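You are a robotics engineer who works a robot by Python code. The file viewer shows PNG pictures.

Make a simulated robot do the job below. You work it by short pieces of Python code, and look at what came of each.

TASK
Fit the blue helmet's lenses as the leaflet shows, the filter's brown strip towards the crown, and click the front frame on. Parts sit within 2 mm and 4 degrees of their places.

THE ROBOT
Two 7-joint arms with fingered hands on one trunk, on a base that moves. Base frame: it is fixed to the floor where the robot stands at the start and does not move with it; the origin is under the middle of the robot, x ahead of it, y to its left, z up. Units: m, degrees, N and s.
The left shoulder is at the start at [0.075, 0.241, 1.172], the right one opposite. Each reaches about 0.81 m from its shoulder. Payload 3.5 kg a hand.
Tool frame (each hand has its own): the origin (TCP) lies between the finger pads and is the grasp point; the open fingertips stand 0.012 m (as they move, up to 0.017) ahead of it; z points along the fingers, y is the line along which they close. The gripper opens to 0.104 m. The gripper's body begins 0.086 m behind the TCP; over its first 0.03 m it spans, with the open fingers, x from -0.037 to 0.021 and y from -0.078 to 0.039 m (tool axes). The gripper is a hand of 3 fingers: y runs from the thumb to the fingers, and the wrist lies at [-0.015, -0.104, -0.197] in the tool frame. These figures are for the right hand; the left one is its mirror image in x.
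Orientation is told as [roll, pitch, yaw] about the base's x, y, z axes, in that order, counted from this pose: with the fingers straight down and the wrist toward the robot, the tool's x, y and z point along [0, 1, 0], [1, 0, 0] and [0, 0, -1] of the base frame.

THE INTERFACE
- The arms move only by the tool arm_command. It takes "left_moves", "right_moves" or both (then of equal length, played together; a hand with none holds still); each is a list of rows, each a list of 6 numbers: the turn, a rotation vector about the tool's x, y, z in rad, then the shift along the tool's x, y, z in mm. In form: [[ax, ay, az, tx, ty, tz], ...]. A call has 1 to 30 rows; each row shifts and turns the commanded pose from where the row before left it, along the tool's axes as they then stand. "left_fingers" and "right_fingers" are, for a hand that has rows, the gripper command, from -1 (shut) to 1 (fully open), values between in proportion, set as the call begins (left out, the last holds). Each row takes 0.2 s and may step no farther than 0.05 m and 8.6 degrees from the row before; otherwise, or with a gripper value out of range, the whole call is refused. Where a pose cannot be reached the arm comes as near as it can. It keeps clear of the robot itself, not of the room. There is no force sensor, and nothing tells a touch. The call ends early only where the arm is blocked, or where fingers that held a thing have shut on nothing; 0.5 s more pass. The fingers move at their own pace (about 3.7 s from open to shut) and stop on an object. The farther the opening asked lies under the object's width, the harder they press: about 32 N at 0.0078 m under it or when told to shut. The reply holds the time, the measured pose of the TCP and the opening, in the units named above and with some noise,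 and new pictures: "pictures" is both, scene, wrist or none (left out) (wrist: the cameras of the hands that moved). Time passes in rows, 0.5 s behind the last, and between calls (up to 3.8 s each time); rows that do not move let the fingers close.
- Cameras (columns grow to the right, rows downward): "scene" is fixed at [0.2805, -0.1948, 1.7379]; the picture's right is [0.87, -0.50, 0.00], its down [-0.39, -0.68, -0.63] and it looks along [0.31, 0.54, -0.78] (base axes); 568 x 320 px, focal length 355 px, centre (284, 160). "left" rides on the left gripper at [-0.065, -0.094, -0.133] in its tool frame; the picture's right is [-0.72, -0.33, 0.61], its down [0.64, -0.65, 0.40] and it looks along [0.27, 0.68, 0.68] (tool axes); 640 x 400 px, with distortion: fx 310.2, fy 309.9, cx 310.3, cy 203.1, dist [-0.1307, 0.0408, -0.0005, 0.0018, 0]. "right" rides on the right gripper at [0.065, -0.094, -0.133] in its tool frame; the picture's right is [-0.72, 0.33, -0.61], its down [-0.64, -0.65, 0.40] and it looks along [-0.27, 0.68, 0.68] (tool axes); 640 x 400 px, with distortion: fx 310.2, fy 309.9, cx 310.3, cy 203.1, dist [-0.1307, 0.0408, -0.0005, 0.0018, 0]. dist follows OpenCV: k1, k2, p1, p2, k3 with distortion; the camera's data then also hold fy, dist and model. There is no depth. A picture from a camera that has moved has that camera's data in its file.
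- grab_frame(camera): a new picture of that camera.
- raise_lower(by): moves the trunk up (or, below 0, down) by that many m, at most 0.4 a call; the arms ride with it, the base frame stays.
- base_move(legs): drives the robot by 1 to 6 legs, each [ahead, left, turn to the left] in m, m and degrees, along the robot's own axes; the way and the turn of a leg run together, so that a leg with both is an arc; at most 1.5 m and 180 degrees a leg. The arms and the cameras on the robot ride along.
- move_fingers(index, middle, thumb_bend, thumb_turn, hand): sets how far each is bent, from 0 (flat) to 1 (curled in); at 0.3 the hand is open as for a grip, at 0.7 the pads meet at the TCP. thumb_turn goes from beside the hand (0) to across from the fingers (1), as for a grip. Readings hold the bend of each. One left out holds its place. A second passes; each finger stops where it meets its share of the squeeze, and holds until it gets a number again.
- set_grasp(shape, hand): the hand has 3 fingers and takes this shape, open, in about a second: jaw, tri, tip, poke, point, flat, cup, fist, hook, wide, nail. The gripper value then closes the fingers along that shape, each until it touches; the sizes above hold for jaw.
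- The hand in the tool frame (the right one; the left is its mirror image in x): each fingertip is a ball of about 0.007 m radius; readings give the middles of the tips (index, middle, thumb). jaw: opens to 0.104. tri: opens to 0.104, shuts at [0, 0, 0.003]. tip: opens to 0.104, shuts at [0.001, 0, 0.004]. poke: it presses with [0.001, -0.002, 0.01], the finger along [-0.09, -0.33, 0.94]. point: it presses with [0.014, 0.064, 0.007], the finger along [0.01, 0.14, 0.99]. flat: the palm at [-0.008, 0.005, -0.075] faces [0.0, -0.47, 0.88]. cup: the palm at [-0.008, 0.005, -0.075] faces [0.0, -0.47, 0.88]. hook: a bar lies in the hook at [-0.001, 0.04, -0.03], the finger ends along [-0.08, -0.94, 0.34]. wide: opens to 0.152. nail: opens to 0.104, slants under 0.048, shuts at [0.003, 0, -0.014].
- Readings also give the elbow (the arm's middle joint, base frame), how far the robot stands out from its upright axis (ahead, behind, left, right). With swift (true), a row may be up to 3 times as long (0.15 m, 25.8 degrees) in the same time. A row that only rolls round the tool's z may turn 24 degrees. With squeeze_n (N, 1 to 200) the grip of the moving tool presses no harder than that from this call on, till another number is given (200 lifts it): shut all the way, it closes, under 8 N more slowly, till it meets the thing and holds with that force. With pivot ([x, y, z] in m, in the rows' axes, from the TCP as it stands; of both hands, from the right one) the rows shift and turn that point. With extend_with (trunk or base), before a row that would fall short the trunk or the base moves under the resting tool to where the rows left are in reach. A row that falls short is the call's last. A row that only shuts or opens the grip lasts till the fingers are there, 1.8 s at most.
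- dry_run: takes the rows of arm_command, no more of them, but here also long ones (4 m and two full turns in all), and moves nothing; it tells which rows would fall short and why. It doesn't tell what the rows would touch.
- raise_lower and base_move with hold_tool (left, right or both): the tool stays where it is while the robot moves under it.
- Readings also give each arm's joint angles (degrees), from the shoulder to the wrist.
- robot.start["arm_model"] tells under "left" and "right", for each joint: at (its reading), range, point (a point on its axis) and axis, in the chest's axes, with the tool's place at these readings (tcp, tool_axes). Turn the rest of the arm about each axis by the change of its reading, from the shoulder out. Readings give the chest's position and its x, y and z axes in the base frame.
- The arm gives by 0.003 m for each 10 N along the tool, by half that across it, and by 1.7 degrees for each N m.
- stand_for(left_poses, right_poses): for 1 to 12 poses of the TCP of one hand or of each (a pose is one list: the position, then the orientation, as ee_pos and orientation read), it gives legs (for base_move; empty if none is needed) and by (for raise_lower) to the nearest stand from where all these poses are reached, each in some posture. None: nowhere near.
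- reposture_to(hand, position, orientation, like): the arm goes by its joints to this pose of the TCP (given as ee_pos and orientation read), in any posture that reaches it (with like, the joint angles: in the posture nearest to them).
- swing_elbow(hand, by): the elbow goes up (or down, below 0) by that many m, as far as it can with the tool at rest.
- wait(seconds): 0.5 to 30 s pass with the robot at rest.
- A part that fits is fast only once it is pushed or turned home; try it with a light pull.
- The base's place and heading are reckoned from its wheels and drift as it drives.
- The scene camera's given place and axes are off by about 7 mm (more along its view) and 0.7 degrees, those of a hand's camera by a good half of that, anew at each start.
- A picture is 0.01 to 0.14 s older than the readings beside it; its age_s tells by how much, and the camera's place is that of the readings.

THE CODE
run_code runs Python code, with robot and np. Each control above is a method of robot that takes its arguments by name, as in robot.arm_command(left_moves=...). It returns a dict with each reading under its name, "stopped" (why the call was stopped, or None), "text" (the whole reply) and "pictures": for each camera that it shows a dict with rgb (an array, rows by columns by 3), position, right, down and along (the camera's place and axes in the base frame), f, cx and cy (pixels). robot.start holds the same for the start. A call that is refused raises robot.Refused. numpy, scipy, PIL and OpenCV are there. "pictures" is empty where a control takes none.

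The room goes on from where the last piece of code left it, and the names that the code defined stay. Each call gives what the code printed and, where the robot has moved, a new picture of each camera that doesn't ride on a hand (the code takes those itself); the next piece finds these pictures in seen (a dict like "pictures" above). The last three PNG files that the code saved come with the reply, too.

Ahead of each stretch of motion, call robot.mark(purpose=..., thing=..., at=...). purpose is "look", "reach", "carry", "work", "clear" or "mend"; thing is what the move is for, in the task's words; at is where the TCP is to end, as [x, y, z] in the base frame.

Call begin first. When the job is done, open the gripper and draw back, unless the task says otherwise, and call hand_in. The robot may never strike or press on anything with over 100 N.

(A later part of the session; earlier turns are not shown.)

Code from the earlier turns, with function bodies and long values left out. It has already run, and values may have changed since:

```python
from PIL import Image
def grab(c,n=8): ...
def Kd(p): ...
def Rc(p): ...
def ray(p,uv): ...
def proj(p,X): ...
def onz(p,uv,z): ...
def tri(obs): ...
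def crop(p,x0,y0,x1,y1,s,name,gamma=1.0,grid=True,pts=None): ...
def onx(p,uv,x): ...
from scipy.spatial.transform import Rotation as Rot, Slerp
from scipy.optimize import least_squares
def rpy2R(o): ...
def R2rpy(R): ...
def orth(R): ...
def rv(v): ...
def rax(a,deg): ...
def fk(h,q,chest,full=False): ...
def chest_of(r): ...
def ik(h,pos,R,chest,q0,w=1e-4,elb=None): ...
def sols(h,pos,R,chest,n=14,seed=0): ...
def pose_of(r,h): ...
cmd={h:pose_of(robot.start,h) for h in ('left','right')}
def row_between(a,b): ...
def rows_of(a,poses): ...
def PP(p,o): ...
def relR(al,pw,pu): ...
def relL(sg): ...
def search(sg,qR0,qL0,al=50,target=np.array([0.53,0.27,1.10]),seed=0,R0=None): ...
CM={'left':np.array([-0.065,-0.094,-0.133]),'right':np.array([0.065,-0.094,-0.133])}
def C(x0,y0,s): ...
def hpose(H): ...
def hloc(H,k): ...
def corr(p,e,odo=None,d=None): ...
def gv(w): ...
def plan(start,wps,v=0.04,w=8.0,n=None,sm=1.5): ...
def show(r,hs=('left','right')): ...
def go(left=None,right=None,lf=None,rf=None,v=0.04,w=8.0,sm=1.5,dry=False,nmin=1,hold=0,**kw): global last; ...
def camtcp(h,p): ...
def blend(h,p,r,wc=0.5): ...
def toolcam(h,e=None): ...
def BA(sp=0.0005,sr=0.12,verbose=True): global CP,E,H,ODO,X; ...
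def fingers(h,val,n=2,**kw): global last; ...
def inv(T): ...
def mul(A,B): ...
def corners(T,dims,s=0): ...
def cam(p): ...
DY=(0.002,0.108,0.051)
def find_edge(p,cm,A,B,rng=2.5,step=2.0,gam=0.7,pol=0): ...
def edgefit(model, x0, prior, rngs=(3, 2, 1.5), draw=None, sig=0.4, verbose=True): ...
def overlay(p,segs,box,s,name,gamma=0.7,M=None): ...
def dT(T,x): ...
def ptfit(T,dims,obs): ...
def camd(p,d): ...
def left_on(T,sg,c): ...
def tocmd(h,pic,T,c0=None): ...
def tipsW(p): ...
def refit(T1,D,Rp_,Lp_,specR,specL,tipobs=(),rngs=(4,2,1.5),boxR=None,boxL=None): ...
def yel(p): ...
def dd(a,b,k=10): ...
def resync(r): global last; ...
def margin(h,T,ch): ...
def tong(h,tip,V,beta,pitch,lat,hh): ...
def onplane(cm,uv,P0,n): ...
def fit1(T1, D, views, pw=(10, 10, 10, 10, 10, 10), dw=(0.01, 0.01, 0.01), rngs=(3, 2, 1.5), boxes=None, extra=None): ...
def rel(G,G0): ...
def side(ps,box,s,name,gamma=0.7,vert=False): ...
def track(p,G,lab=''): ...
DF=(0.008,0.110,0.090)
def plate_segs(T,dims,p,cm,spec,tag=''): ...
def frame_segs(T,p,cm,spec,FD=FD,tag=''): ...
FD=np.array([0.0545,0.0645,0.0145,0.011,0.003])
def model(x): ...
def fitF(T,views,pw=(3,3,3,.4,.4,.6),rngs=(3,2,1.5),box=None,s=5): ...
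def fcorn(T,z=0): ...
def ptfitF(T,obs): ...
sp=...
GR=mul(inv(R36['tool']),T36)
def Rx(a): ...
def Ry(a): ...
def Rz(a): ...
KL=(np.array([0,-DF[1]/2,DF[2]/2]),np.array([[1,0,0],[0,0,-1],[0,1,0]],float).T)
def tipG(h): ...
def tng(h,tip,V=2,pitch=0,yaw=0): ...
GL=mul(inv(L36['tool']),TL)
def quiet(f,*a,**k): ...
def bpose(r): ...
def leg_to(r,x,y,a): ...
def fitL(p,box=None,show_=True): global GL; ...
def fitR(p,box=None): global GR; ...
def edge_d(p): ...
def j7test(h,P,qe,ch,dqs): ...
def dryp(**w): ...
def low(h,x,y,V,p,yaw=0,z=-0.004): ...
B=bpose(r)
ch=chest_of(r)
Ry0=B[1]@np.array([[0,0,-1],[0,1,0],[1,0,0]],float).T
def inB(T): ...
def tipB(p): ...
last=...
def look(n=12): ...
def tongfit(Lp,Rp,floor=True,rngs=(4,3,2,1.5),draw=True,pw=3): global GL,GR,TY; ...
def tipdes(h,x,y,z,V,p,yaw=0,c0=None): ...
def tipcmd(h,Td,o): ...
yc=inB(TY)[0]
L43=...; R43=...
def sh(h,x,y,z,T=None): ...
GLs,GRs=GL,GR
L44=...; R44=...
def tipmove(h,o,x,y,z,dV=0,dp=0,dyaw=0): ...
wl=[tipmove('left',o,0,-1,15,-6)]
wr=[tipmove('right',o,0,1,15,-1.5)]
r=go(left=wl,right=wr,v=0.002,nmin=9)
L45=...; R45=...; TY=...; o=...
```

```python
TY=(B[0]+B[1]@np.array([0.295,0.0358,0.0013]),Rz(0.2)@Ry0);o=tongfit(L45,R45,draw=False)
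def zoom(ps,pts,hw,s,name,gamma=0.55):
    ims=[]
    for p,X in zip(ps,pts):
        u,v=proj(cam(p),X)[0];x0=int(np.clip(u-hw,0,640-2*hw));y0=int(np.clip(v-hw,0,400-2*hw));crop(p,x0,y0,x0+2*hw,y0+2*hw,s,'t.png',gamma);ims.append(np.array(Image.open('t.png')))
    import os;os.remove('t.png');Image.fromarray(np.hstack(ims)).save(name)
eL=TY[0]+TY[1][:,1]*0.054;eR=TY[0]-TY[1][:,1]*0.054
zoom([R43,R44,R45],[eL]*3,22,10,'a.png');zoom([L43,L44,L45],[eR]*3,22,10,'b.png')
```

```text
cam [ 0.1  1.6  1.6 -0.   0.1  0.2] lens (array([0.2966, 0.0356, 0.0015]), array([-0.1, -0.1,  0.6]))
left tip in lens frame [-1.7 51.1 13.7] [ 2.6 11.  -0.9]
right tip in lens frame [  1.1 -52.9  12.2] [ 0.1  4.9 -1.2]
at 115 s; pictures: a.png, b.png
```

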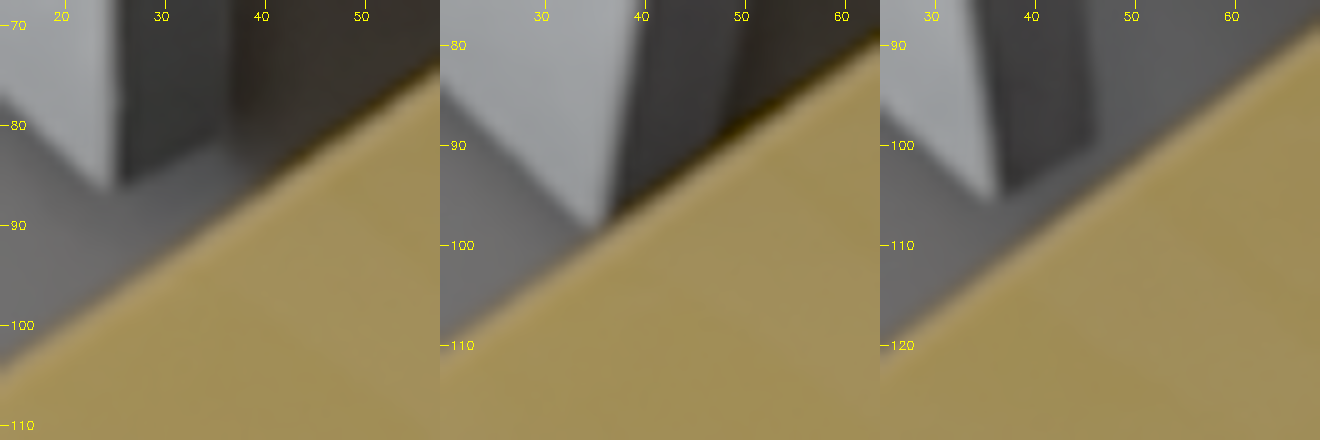

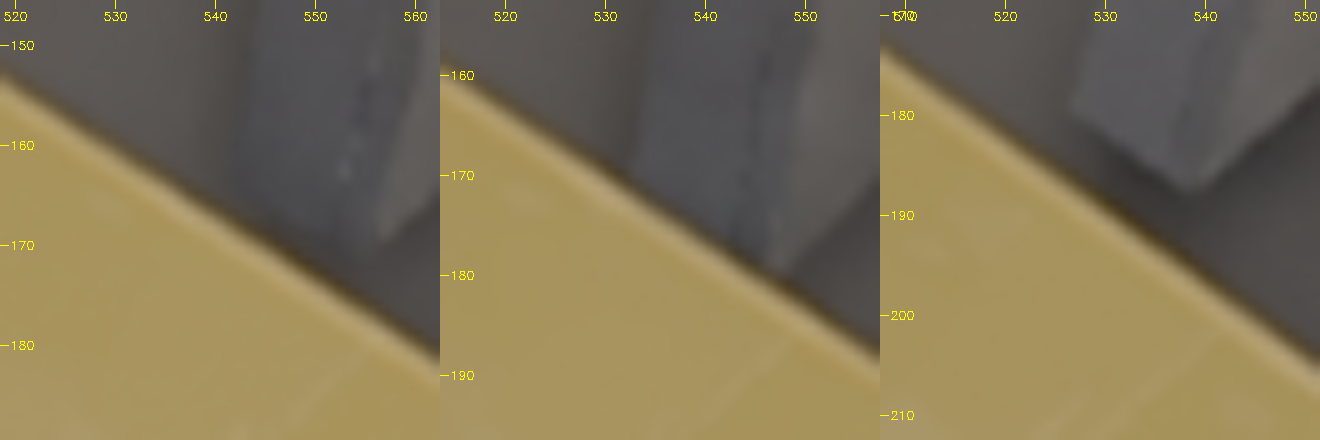

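```python
yc=inB(TY)[0];print(yc)
# tip poses as commanded, with z tied to the touch heights found
def tipnow(h): return mul(cmd[h],tipG(h))
for h in ('left','right'): print(h,mul(inv(B),tipnow(h))[0],mul(inv(B),o[h])[0])
zL=mul(inv(B),o['left'])[0][2]*1e3-17.3;zR=mul(inv(B),o['right'])[0][2]*1e3-16.0;print(zL,zR)
for yy in (0,-8):
    for V in (12,15):
        Tl=tipcmd('left',tipdes('left',-2,54+yy,zL-0.7,V,10),o);print('L',yy,V,round(margin('left',Tl,ch)*1e3,1),dryp(left=[Tl]))
    for p in (3,5):
        Tr=tipcmd('right',tipdes('right',0,-56+yy,zR-0.3,0.7,p),o);print('R',yy,p,round(margin('right',Tr,ch)*1e3,1),dryp(right=[Tr]))
be=13
Tl=tipcmd('left',tipdes('left',-2,50,zL-0.7,be,10),o)
for s_ in (28,45):
  for p,x in ((0,8),(5,4),(10,-2),(20,-12)):
    for ov in (0,6):
        Tr=tipcmd('right',tipdes('right',x,50-2-s_*np.sin(np.radians(be))+ov,zR+s_*np.cos(np.radians(be)),-be,p),o)
        Tm=tipcmd('right',tipdes('right',0,-30,55,-be,5),o)
        print(s_,p,ov,'cam gap',(B[1].T@(Tl[0]+Tl[1]@CM['left']-Tr[0]-Tr[1]@CM['right'])).round(3),dryp(left=[Tl,Tl],right=[Tm,Tr]))
```

```text
[0.2966 0.0356 0.0015]
left [0.2951 0.0868 0.0152] [0.2944 0.0867 0.0152]
right [ 0.2987 -0.0154  0.0144] [ 0.2982 -0.0173  0.0138]
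-2.082827758048312 -2.2165433062825706
L 0 12 2.5 every row is in reach
L 0 15 4.3 left hand would fall short: row 1 (row 1: the arm would meet the robot's body; short by 0.003 m and 2.0 degrees; no clear posture reaches the last pos
R 0 3 3.4 every row is in reach
R 0 5 2.6 every row is in reach
L -8 12 1.6 left hand would fall short: row 1 (row 1: the arm would meet the robot's body; short by 0.003 m and 1.0 degrees; no clear posture reaches the last pos
L -8 15 3.2 left hand would fall short: row 1 (row 1: the arm would meet the robot's body; short by 0.006 m and 3.0 degrees; no clear posture reaches the last pos
R -8 3 5.4 every row is in reach
R -8 5 4.5 every row is in reach
28 0 0 cam gap [-0.004  0.075 -0.021] right hand would fall short: row 2 (row 2: the arm is stretched; short by 0.005 m and 0.0 degrees; no clear posture reaches the last pose from here; w
28 0 6 cam gap [-0.004  0.069 -0.021] right hand would fall short: row 2 (row 2: the arm is stretched; short by 0.007 m and 0.0 degrees; no clear posture reaches the last pose from here; w
28 5 0 cam gap [-0.023  0.075 -0.025] right hand would fall short: row 2 (row 2: the arm is stretched; short by 0.004 m and 0.0 degrees; no clear posture reaches the last pose from here; w
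28 5 6 cam gap [-0.023  0.069 -0.025] right hand would fall short: row 2 (row 2: the arm is stretched; short by 0.007 m and 0.0 degrees; no clear posture reaches the last pose from here; w
28 10 0 cam gap [-0.04   0.075 -0.027] right hand would fall short: row 2 (row 2: the arm is stretched; short by 0.008 m and 0.0 degrees; no clear posture reaches the last pose from here; w
28 10 6 cam gap [-0.04   0.069 -0.027] right hand would fall short: row 2 (row 2: the arm is stretched; short by 0.011 m and 1.0 degrees; no clear posture reaches the last pose from here; w
28 20 0 cam gap [-0.077  0.075 -0.025] right hand would fall short: row 2 (row 2: the arm is stretched; short by 0.024 m and 4.0 degrees; no clear posture reaches the last pose from here; w
28 20 6 cam gap [-0.077  0.069 -0.025] right hand would fall short: row 2 (row 2: the arm is stretched; short by 0.027 m and 4.0 degrees; no clear posture reaches the last pose from here; w
45 0 0 cam gap [-0.004  0.079 -0.038] every row is in reach
45 0 6 cam gap [-0.004  0.073 -0.038] every row is in reach
45 5 0 cam gap [-0.023  0.079 -0.042] every row is in reach
45 5 6 cam gap [-0.023  0.073 -0.042] every row is in reach
45 10 0 cam gap [-0.04   0.079 -0.044] every row is in reach
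45 10 6 cam gap [-0.04   0.073 -0.044] every row is in reach
45 20 0 cam gap [-0.077  0.079 -0.042] right hand would fall short: row 2 (row 2: the arm is stretched; short by 0.006 m and 1.0 degrees; no clear posture reaches the last pose from here; w
45 20 6 cam gap [-0.077  0.073 -0.042] right hand would fall short: row 2 (row 2: the arm is stretched; short by 0.007 m and 1.0 degrees; no clear posture reaches the last pose from here; w
at 115 s; pictures: scene
```

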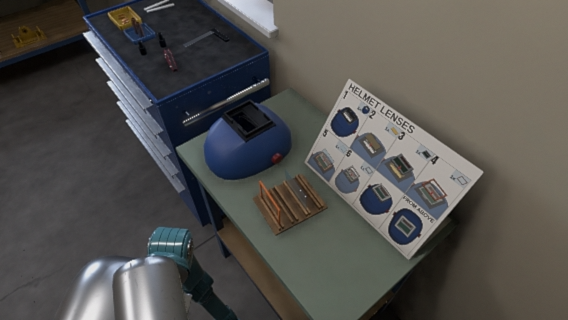

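```python
def about_tcp(T,h,d):
    s=1 if h=='right' else -1
    return (T[0],B[1]@Rx(s*d)@B[1].T@T[1])
dl=lambda y,z,V=11:tipcmd('left',tipdes('left',-2,y,z,V,10.5,0.6),o)
dr=lambda y,z,V=0.8:tipcmd('right',tipdes('right',0,y,z,V,4,0.6),o)
wl=[dl(58.5,9,7),dl(58.5,zL+2.5)+(0.004,),dl(57,zL+0.5)+(0.002,),dl(52.5,zL+0.5)+(0.002,)]
wr=[dr(-58,8),dr(-58,zR+2.5)+(0.004,),dr(-56.5,zR+0.3)+(0.002,),about_tcp(dr(-52.5,zR+0.3),'right',2.0)+(0.002,)]
print([round(margin('left',T,ch)*1e3,1) for T in wl],[round(margin('right',T,ch)*1e3,1) for T in wr])
robot.mark(purpose='mend',thing='yellow inner lens on the floor',at=wr[-1][0].tolist())
r=go(left=wl,right=wr,v=0.005,w=2.5,sm=1.0)
if r: L46,R46=look();fitL(L46);fitR(R46);o=tongfit(L46,R46,draw=False);zoom([R46,L46],[eL,eR],30,10,'a.png')
```

```text
[np.float64(8.5), np.float64(5.2), np.float64(3.1), np.float64(2.7)] [np.float64(13.6), np.float64(6.2), np.float64(3.7), np.float64(4.6)]
9 rows t 117.3 stopped None
  left [0.2795 0.1278 0.1138] [-4.9, 10.8, -41.1] err mm [ 2.4 -0.3  1.4] deg [ 0.1 -0.3  0.2] w 0.002 q [23.9, -6.2, 0.5, 23.5, -21.4, 6.6, 13.5] 
    tips [[-0.0059, 0.0077, 0.0033], [0.009, 0.0055, 0.0032], [-0.0014, -0.011, 0.003]] bend [0.7, 0.71, 0.68, 1.0]
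  right [ 0.1357 -0.0652  0.1215] [-3.9, 19.8, -31.7] err mm [-1.6 -2.5  1. ] deg [-0.2  0.5  0.2] w 0.0002 q [33.9, -1.4, -76.8, 26.6, -25.1, -30.4, 95.6] 
    tips [[0.0055, 0.0053, 0.0026], [-0.0104, 0.0036, 0.003], [0.0002, -0.0079, 0.0023]] bend [0.71, 0.71, 0.68, 1.0]
filter change [-0.95 -0.04 -1.36  0.98 -0.77 -0.73] tip [-0.0396  0.0056  0.119 ] pads [[7.5, 47.6, -17.8], [7.4, 43.7, -32.4], [-10.4, 46.1, -24.8]]
frame change [-1.01  0.99 -0.79 -0.75 -0.95  0.02] tip [0.0935 0.0303 0.1106]
cam [-0.6 -0.   2.3 -0.5 -0.1 -0.2] lens (array([0.2952, 0.0363, 0.0013]), array([-0.1, -0.1,  0.6]))
left tip in lens frame [-0.7 55.  -2.1] [12.1 11.3 -0.5]
right tip in lens frame [  0.3 -53.3  -6. ] [-0.7  4.3  0.8]
at 117 s; pictures: scene, a.png
```

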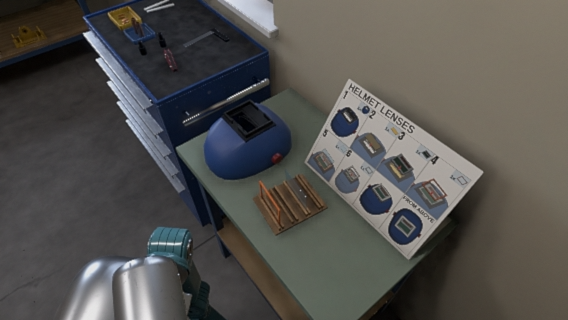

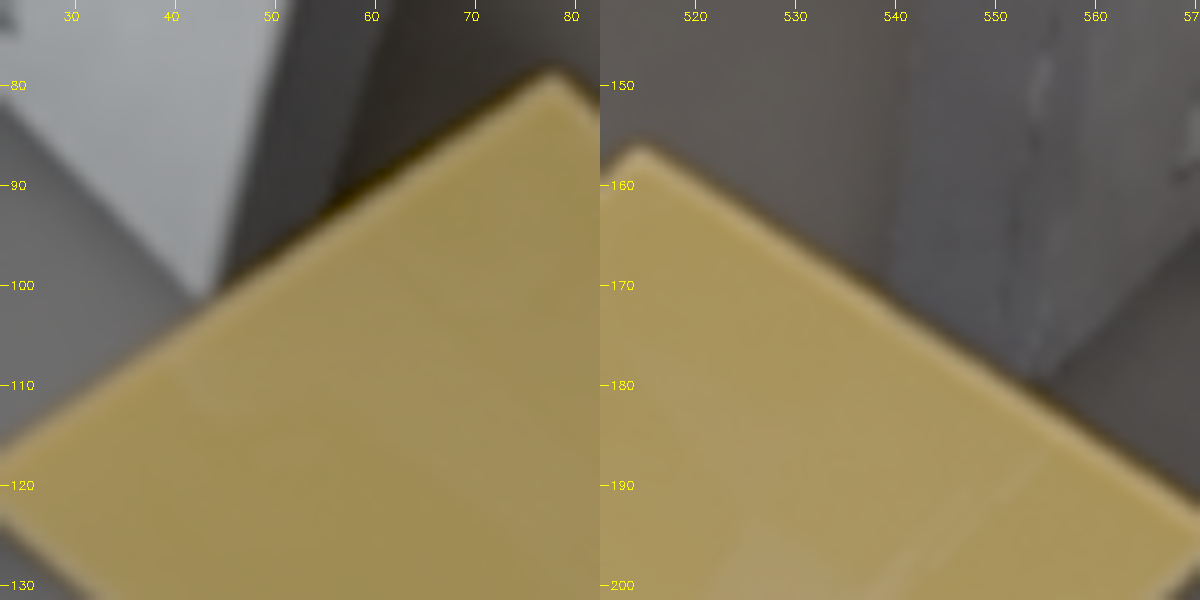

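```python
L46,R46=look(24)
for i in range(2):
    T=quiet(fitF,mul(R46['tool'],GR),[(R46,sp)],pw=(3,1,3,2,2,2),rngs=(4,3,2,1.5));G=mul(inv(R46['tool']),T);print(rel(G,GRs),fcorn(G)[0]);GR=G
o=tongfit(L46,R46);overlay(R46,frame_segs(mul(R46['tool'],GR),R46,cam(R46),sp),(130,120,340,300),5,'c.png',gamma=0.5)
```

```text
[-2.11  2.9  -1.58 -0.41 -0.05  1.66] [0.0916 0.0315 0.1127]
[-2.1   3.42 -1.73 -0.37 -0.04  1.68] [0.0916 0.0317 0.1132]
cam [-0.7  0.5  2.  -0.4 -0.1 -0.2] lens (array([0.2952, 0.0363, 0.0013]), array([-0.1, -0.1,  0.6]))
left tip in lens frame [-0.7 55.  -2.1] [12.  11.3 -0.5]
right tip in lens frame [  0.4 -53.3  -6.6] [-0.7  4.2  0.8]
at 117 s; pictures: a.png, b.png, c.png
```

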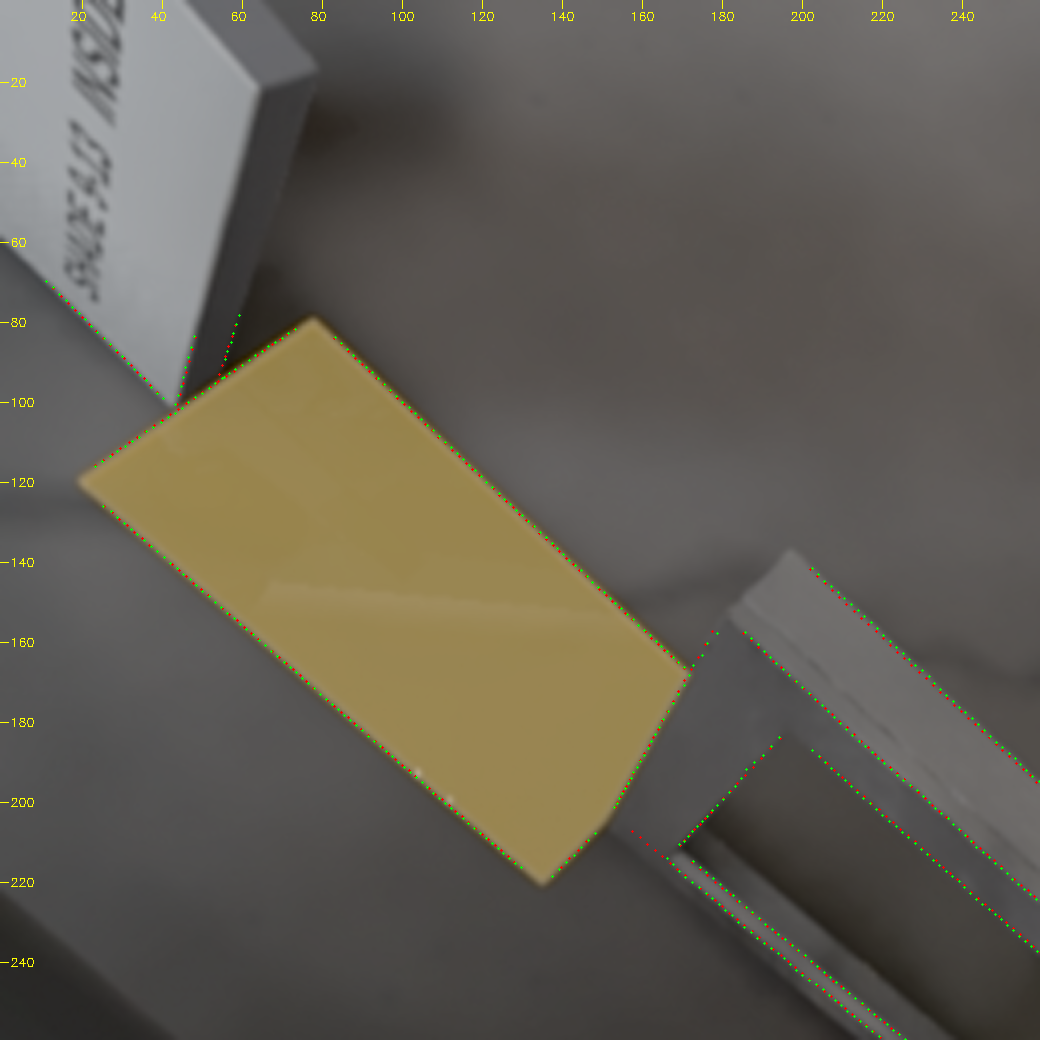

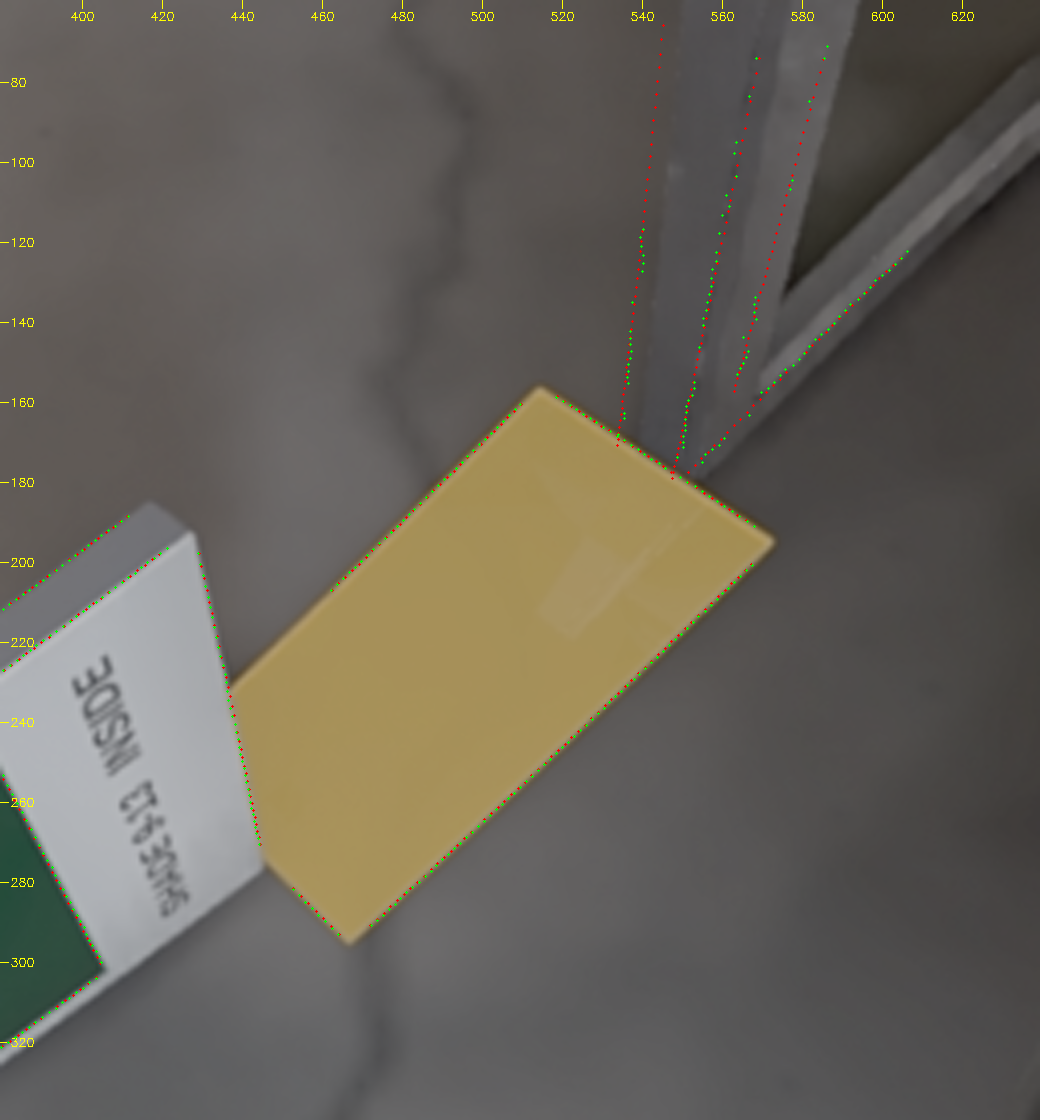

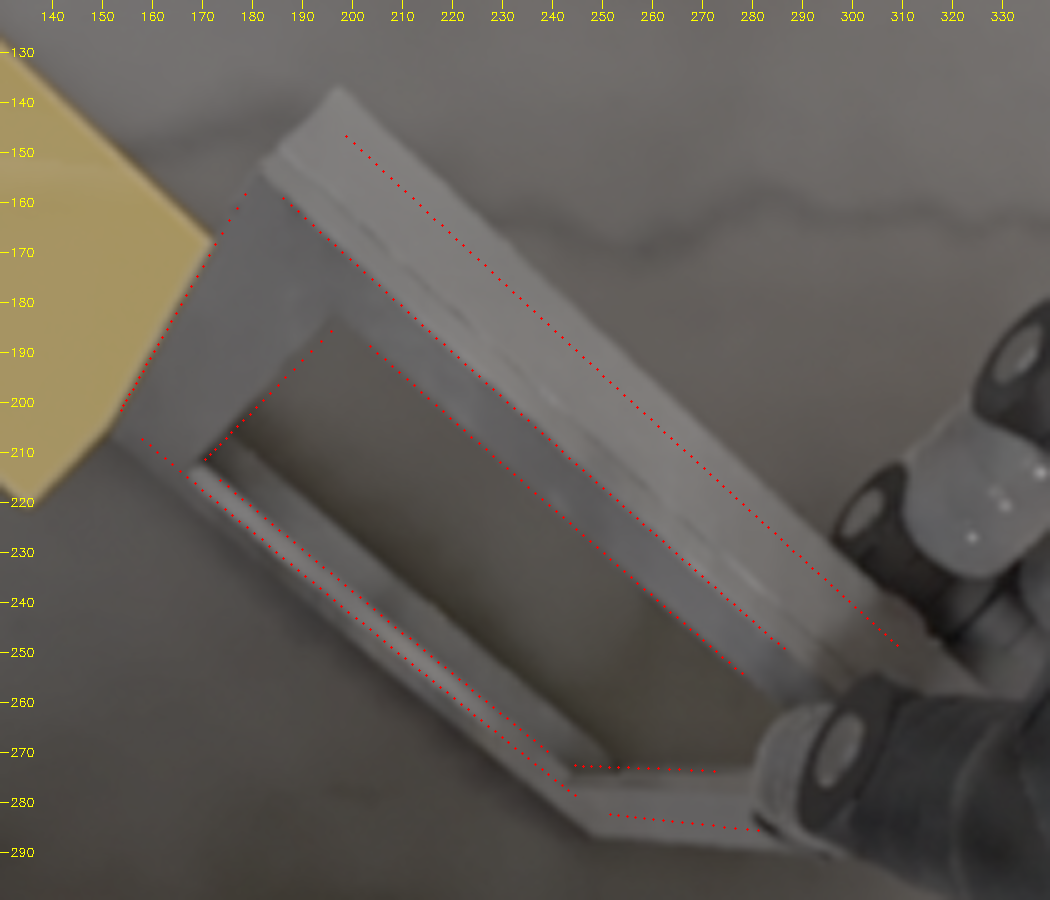

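```python
def fpt(T,k):
    a,b,w,h,tp=FD;sx={'F':1,'N':-1}[k[0]];sy={'L':1,'R':-1}[k[1]];m=k[2]
    return T[0]+T[1]@np.array([sx*(a-w*(m=='i')),sy*(b-w*(m=='i')),-h*(m=='b')])
def ptF(T,obs,pw=(3,1,3,3,3,3)):
    def f(x): return np.concatenate([(proj(cam(p),fpt(dT(T,x),k))[0]-u)/0.5 for p,k,u in obs]+[np.array(x)/np.array(pw)])
    s=least_squares(f,np.zeros(6));print('pt',s.x.round(2),(s.fun[:-6]/2).round(1));return dT(T,s.x)
c=C(130,120,5);c2=C(380,60,4)
T=ptF(mul(R46['tool'],GRs),[(R46,'FRt',c(260,163)),(R46,'FRb',c(338,86)),(R46,'FLt',c(106,432)),(R46,'NLt',c(594,836)),(R46,'FRi',c(333,315)),(R46,'FLi',c(193,462)),(R46,'NLi',c(572,781))])
GR=mul(inv(R46['tool']),T);print(fcorn(GR)[0],proj(cam(L46),fpt(T,'FLt')),c2(694,483),proj(cam(L46),fpt(T,'FLi')),c2(759,375))
o=tongfit(L46,R46,rngs=(3,2,1.5));print(rel(GR,GRs))
```

```text
pt [-2.3   0.55  0.12  0.35  0.25  1.85] [-1.1  0.3  0.5 -0.3  0.5 -1.3  0.8 -0.9  0.9 -0.3 -0.5  1.8 -1.   0.7]
[0.0911 0.0287 0.1113] [[547.3143 181.3536]] (553.0, 180.25) [[563.0791 158.7926]] (569.25, 153.25)
cam [-0.6 -0.9  2.9 -0.6 -0.2 -0.3] lens (array([0.2952, 0.0364, 0.0013]), array([-0.2, -0. ,  0.6]))
left tip in lens frame [-0.7 55.  -2.1] [12.2 11.3 -0.4]
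right tip in lens frame [ -2.3 -53.9  -6.2] [-1.1  5.8  0.3]
[-2.46  0.99  0.5   0.88  0.12  1.8 ]
at 117 s; pictures: a.png, b.png
```

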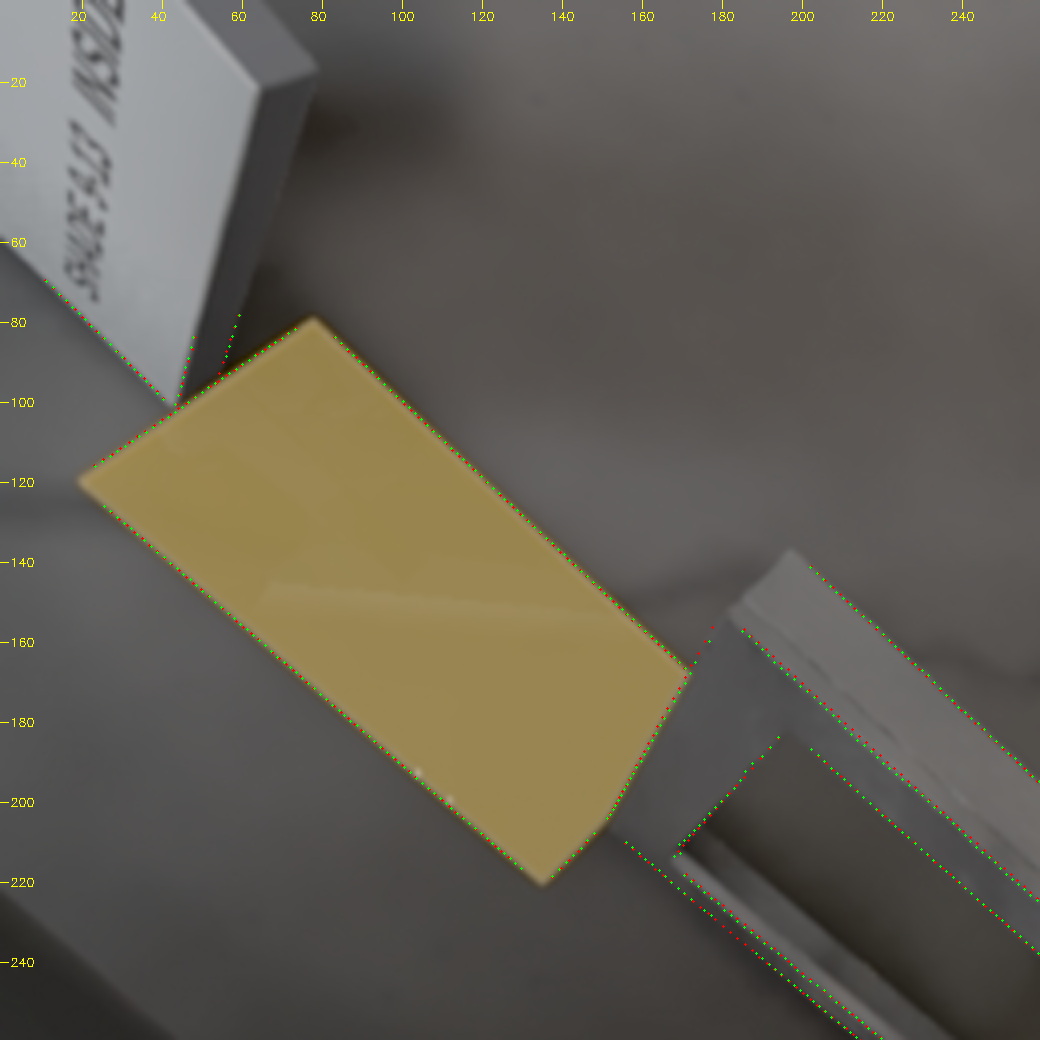

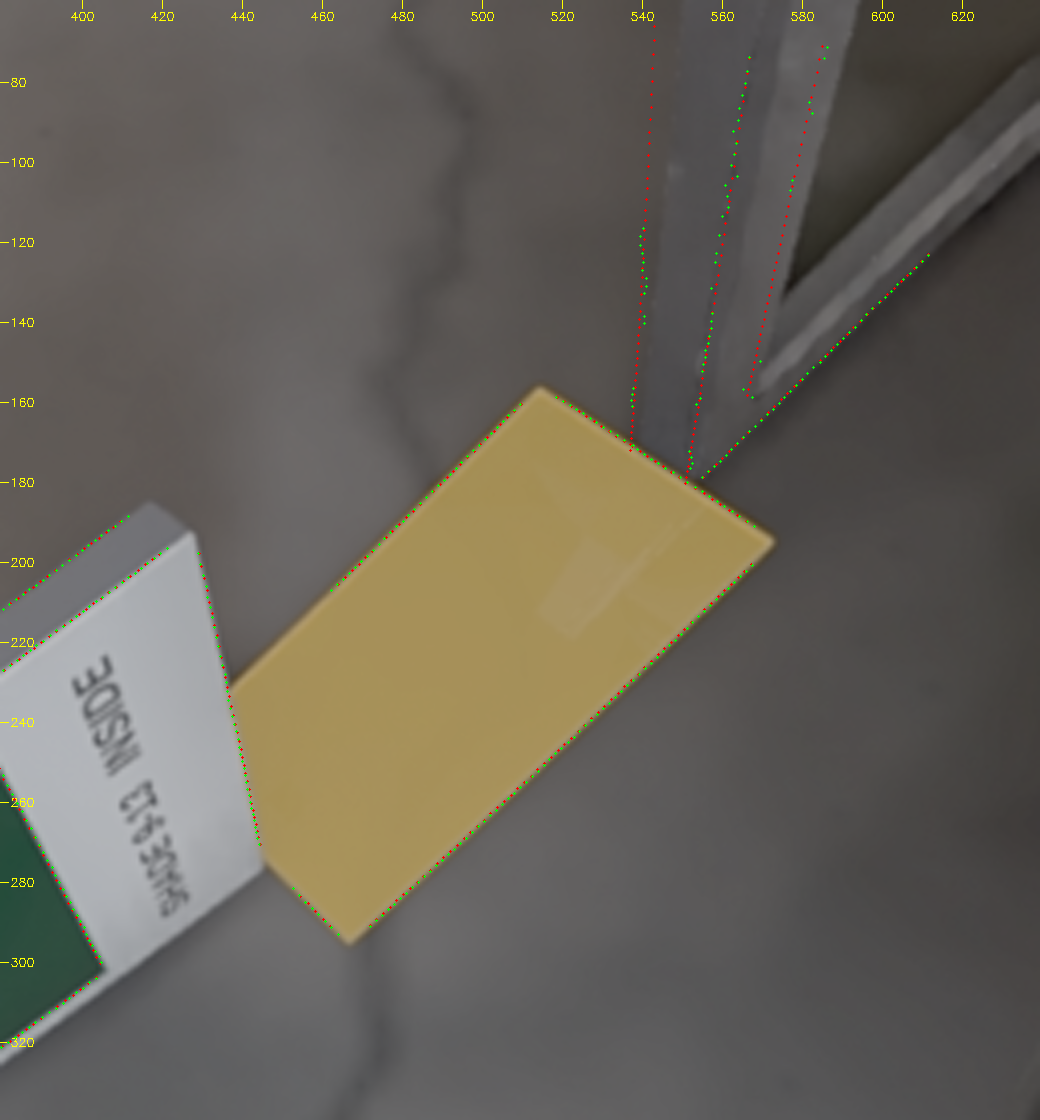

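```python
GR=mul(inv(R46['tool']),T)
o={h:tipnow(h) for h in ('left','right')};o0=dict(o);cmd0=dict(cmd)
wr=[tipmove('right',o,0,108*(1-np.cos(np.radians(a)))+f,108*np.sin(np.radians(a)),dv)+(vv,) for a,f,dv,vv in ((2.5,1.5,-1.8,0.004),(7,2.5,-5,0.006),(13,3,-8,0.007),(20,3.5,-10,0.007))]
print([round(margin('right',T_,ch)*1e3,1) for T_ in wr])
robot.mark(purpose='mend',thing='yellow inner lens',at=wr[-1][0].tolist())
r=go(right=wr,sm=1.0)
if r:
    L47,R47=look();fitL(L47);crop(R47,0,0,320,300,3,'a.png',0.6);crop(L47,320,40,640,340,3,'b.png',0.6)
```

```text
[np.float64(8.5), np.float64(14.5), np.float64(21.8), np.float64(30.6)]
5 rows t 118.6 stopped None
  right [ 0.1279 -0.0702  0.1419] [6.9, 19.5, -29.2] err mm [-3.4  0.1  0.8] deg [ 0.   0.4 -0.1] w 0.0003 q [31.2, 13.4, -75.7, 49.2, -19.8, -27.5, 92.8] 
    tips [[0.0055, 0.0053, 0.0026], [-0.0104, 0.0036, 0.003], [0.0012, -0.0086, 0.002]] bend [0.71, 0.71, 0.68, 1.0]
filter change [ 0.36 -0.64 -0.18 -0.87 -3.45  1.5 ] tip [-0.0403  0.0047  0.1192] pads [[7.3, 48.3, -17.4], [8.4, 43.4, -33.1], [-10.2, 46.6, -25.4]]
at 119 s; pictures: scene, a.png, b.png
```

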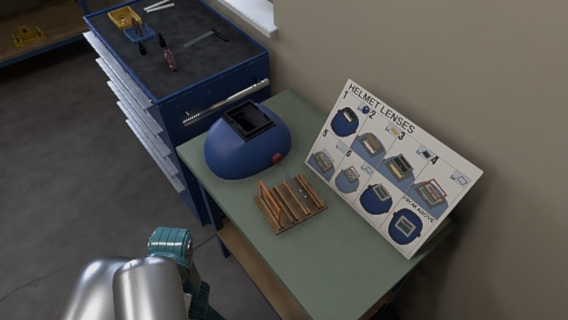

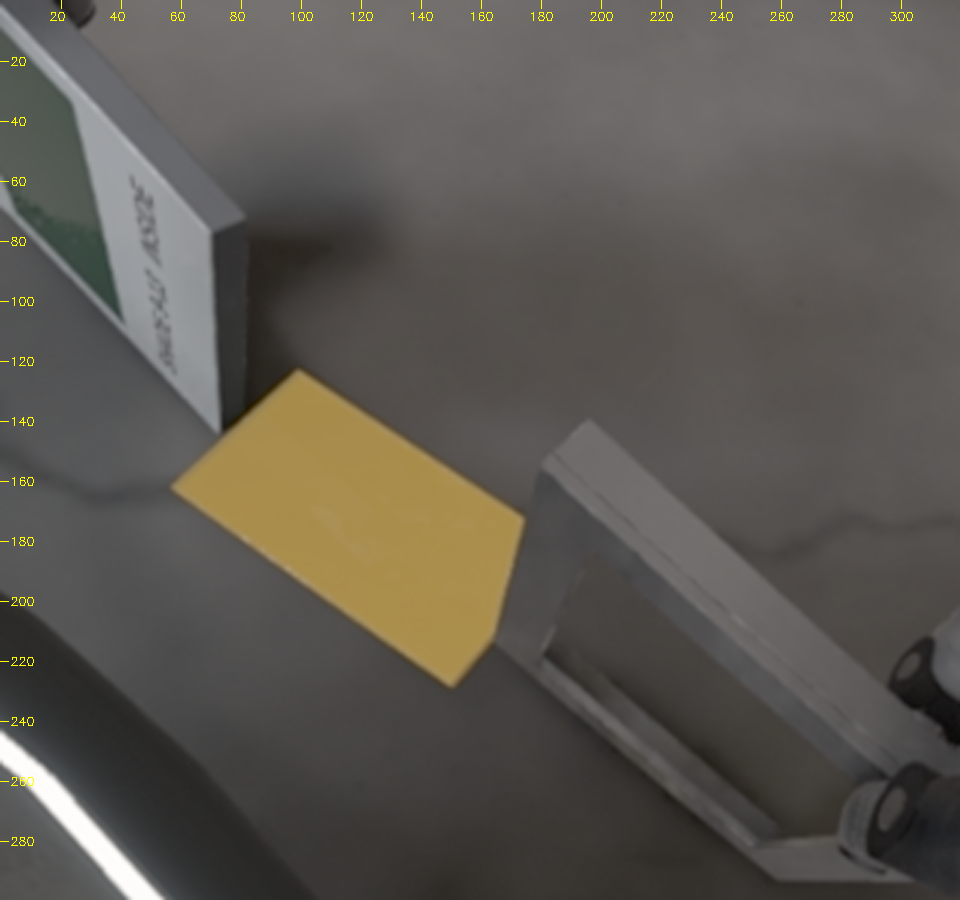

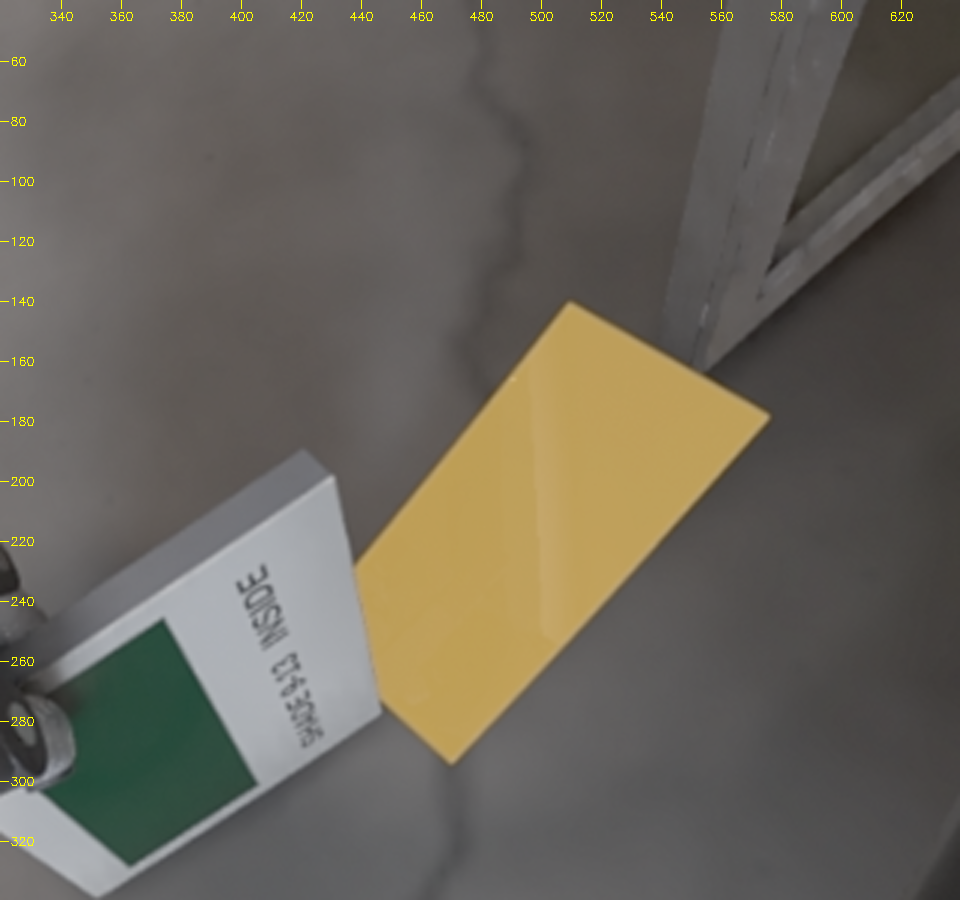

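```python
def look(n=12,wc=0.2):
    return blend('left',grab('left',n),last,wc),blend('right',grab('right',n),last,wc)
L47,R47=look()
def shiftT(p,d):
    cr=camd(p,d);c0=cam(p);return cr,mul((cr['position'],np.c_[cr['right'],cr['down'],cr['along']]),inv((c0['position'],np.c_[c0['right'],c0['down'],c0['along']])))
def ptall(Lp,Rp,oy,of,ofi=()):
    # lens corners (cam,idx,side,uv), frame points (cam,key,uv), filter corners in the right cam (idx,side,uv)
    global TY,GR
    T1=mul(Lp['tool'],GL);T2=mul(Rp['tool'],GR)
    def f(x):
        cr,D=shiftT(Rp,x[12:18]);cm={'L':cam(Lp),'R':cr};a=dT(TY,x[:6]);b=mul(D,dT(T2,x[6:12]))
        return np.concatenate([(proj(cm[k],corners(a,DY,s)[i])[0]-u)/0.6 for k,i,s,u in oy]+[(proj(cm[k],fpt(b,key))[0]-u)/0.6 for k,key,u in of]+[(proj(cr,corners(T1,DF,s)[i])[0]-u)/0.8 for i,s,u in ofi]+[x[:6]/50,x[6:12]/np.array([8,3,5,4,4,8]),x[12:15]/2,x[15:18]/0.3])
    s=least_squares(f,np.zeros(18));x=s.x;print('res',(s.fun[:-18]*0.6).round(1),'\n cam',x[12:].round(1),'frame change',x[6:12].round(1))
    TY=dT(TY,x[:6]);GR=dT(GR,x[6:12]);D=shiftT(Rp,x[12:18])[1]
    o={'left':mul(T1,KL),'right':mul(D,mul(Rp['tool'],tipG('right')))}
    print('lens',inB(TY),'ends',[((TY[0]+s*TY[1][:,1]*0.054-B[0])@B[1]*1e3).round(1) for s in (1,-1)])
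    for h in o: X=mul(inv(B),o[h]);print(h,'tip',(X[0]*1e3).round(1),Rot.from_matrix(X[1]).as_euler('xyz',degrees=True).round(1))
    return o
c=C(0,0,3);c2=C(320,40,3)
o=ptall(L47,R47,[('R',0,-1,c(298,369)),('R',3,-1,c(170,487)),('R',2,-1,c(452,689)),('L',1,-1,c2(570,301)),('L',2,-1,c2(771,417)),('L',3,-1,c2(451,765))],
 [('R','FRt',c(542,463)),('R','FRb',c(589,419)),('R','FLt',c(492,642)),('R','NLt',c(778,881)),('R','FRi',c(587,560)),('R','FLi',c(541,657)),('R','NLi',c(759,846)),('L','FLi',c2(762,296)),('L','FLt',c2(704,373))],
 [(0,-1,c(212,233)),(0,1,c(247,215)),(1,-1,c(220,434))])
print(rel(GR,GRs),'pads',((tipsW(R47)-mul(R47['tool'],GR)[0])@mul(R47['tool'],GR)[1]*1e3).round(1))
```

```text
res [-0.4 -0.2  0.2 -0.1 -0.  -1.   0.6  0.6 -0.   0.1  0.6 -0.8 -1.4  0.9  0.   0.4  0.1 -1.4  0.7 -0.4  1.9 -1.8 -1.4  1.9 -0.1  1.2 -0.1 -0.1 -0.6 -0.1  0.3
 -0.   0.2  0.6 -0.  -0.1] 
 cam [ 0.7  1.4  1.  -0.1 -0.   0.2] frame change [-5.1  1.6 -0.7 -1.   1.5  5.2]
lens (array([0.296 , 0.0359, 0.0138]), array([-13.3,  -1. ,   3.5])) ends [array([293. ,  88.3,   1.4]), array([298.9, -16.6,  26.2])]
left tip [292.4  90.6  -0.7] [10.5 10.4 -3.3]
right tip [296.2 -17.3  28. ] [ 4.2  3.9 -0.8]
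[-7.48  1.96 -0.58 -0.63  1.74  7.03] pads [[-24.2 -50.3  -8.5]
 [-40.2 -49.8  -7.6]
 [-29.4 -54.6   4.5]]
at 119 s; pictures: none, as the robot has not moved
```

```python
o={h:tipnow(h) for h in ('left','right')};a0=np.radians(13.3)
wr=[tipmove('right',o,dx,108*(np.cos(a0)-np.cos(np.radians(a)))+f,108*(np.sin(np.radians(a))-np.sin(a0)),dv)+(0.008,) for a,f,dv,dx in ((19,0,-4,0),(25,0.3,-7,0),(31,0.8,-9,0),(37,2.0,-10,0))]
print([round(margin('right',T_,ch)*1e3,1) for T_ in wr])
robot.mark(purpose='mend',thing='yellow inner lens',at=wr[-1][0].tolist())
r=go(right=wr,sm=1.0)
if r:
    L48,R48=look();fitL(L48);crop(R48,0,0,320,320,3,'a.png',0.6);crop(L48,320,40,640,340,3,'b.png',0.6)
```

```text
[np.float64(33.7), np.float64(37.0), np.float64(41.3), np.float64(47.1)]
5 rows t 120.1 stopped None
  right [ 0.1292 -0.0669  0.1651] [17.5, 18.3, -26.1] err mm [-2.5  0.2  1.7] deg [0.  0.2 0.2] w 0.0002 q [29.2, 20.8, -73.8, 58.5, -20.0, -19.2, 95.1] 
    tips [[0.0055, 0.0053, 0.0026], [-0.0106, 0.0047, 0.0029], [-0.0001, -0.0089, 0.0026]] bend [0.71, 0.71, 0.68, 1.0]
filter change [-1.5   0.15  0.6  -1.08 -2.4  -1.07] tip [-0.0424  0.0005  0.1186] pads [[7.2, 48.7, -17.4], [7.8, 44.8, -34.8], [-10.6, 46.7, -24.8]]
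at 120 s; pictures: scene, a.png, b.png
```

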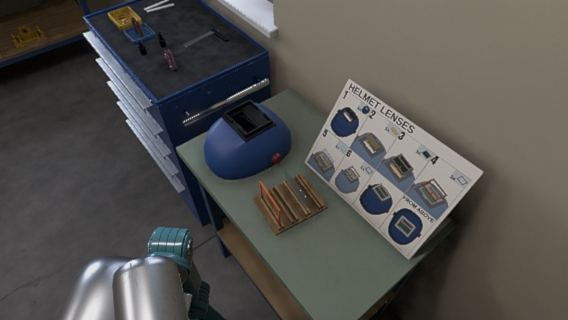

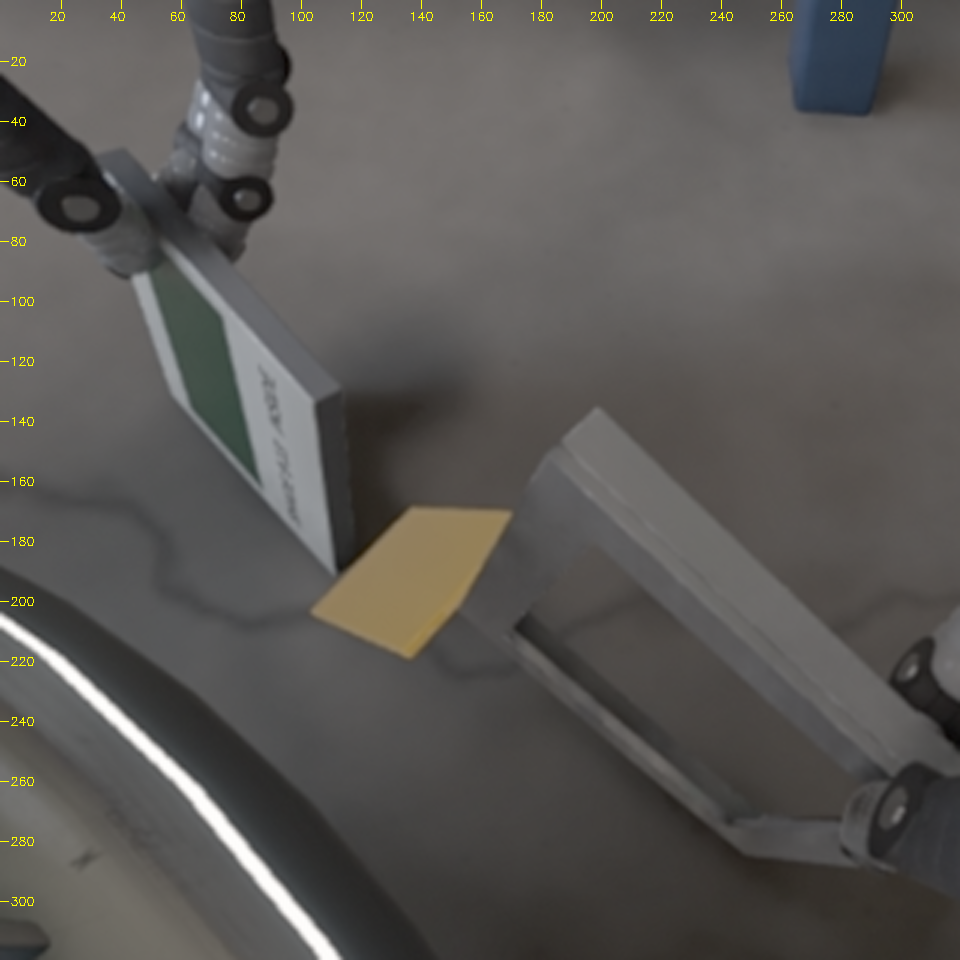

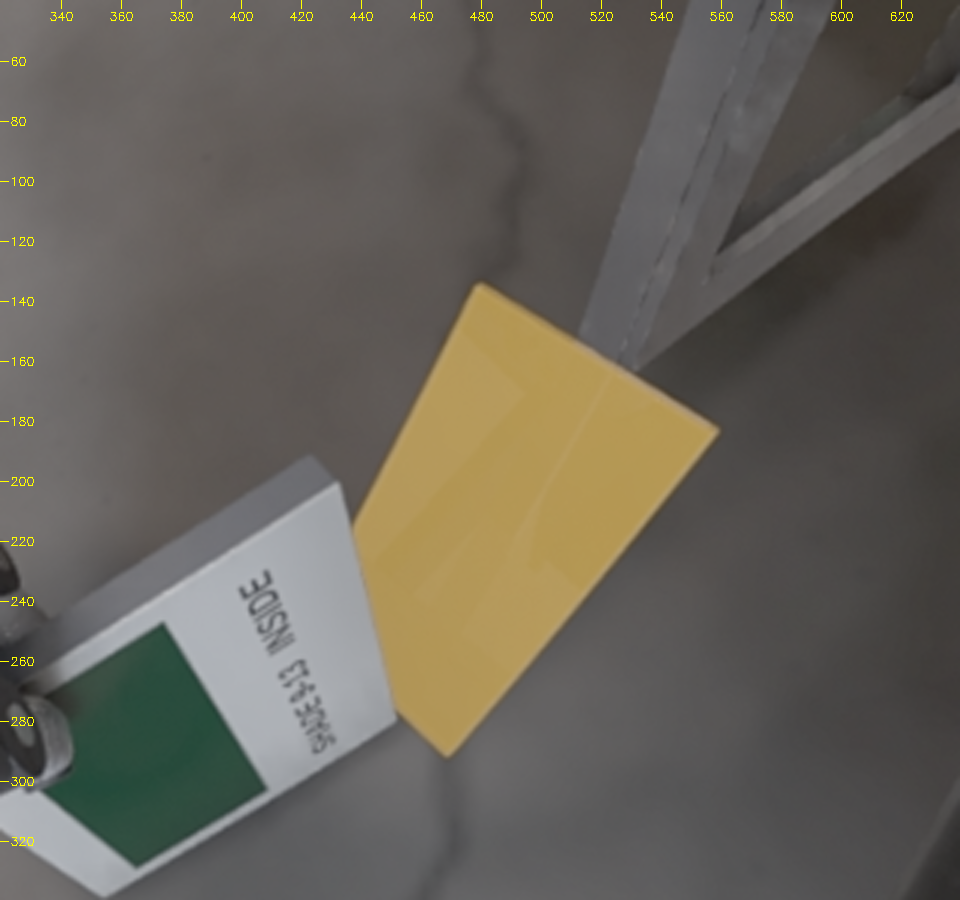

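```python
c=C(0,0,3);c2=C(320,40,3)
o=ptall(L48,R48,[('R',0,-1,c(412,506)),('R',3,-1,c(310,611)),('R',2,1,c(413,659)),('L',1,-1,c2(478,282)),('L',2,-1,c2(720,431)),('L',3,-1,c2(448,758))],
 [('R','FRt',c(553,447)),('R','FRb',c(598,407)),('R','FLt',c(458,609)),('R','NLt',c(746,854)),('R','FRi',c(594,544)),('R','FLi',c(511,630)),('R','NLi',c(731,822)),('L','FLi',c2(706,282))],
 [(0,-1,c(315,403)),(0,1,c(342,391)),(1,-1,c(337,574))])
print(rel(GR,GRs),'pads',((tipsW(R48)-mul(R48['tool'],GR)[0])@mul(R48['tool'],GR)[1]*1e3).round(1))
print(last['left_joint angles'],last['left_ee_pos'])
```

```text
res [-0.4 -0.1  0.3 -0.2 -0.1 -0.4  0.6  0.6 -0.2 -0.4  0.1 -0.2 -1.3  1.5  0.7 -0.7  0.4 -0.5  0.5 -0.4  0.9 -1.2 -1.1  1.6 -0.6  0.7 -0.6 -0.4  0.5  0.   0.5
 -0.6  0.   0.2] 
 cam [ 0.7  2.  -0.9 -0.3  0.   0.3] frame change [ 5.7 -0.1 -1.1  0.8 -1.  -5.4]
lens (array([0.295 , 0.05  , 0.0404]), array([-48.8,  -0.1,   2.4])) ends [array([293.6,  85.6,  -0.2]), array([296.3,  14.5,  81. ])]
left tip [287.   87.6  -0.3] [ 8.9 11.9 -5.6]
right tip [295.   13.8  77.8] [19.7  4.3  0.4]
[-1.83  2.53 -1.83  0.15  0.81  1.67] pads [[-25.3 -52.9  -6.2]
 [-41.3 -53.7  -6.1]
 [-31.1 -57.    7.3]]
[24.0, -6.4, 0.9, 22.9, -21.4, 7.0, 13.2] [0.2761, 0.127, 0.1119]
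at 120 s; pictures: none, as the robot has not moved
```

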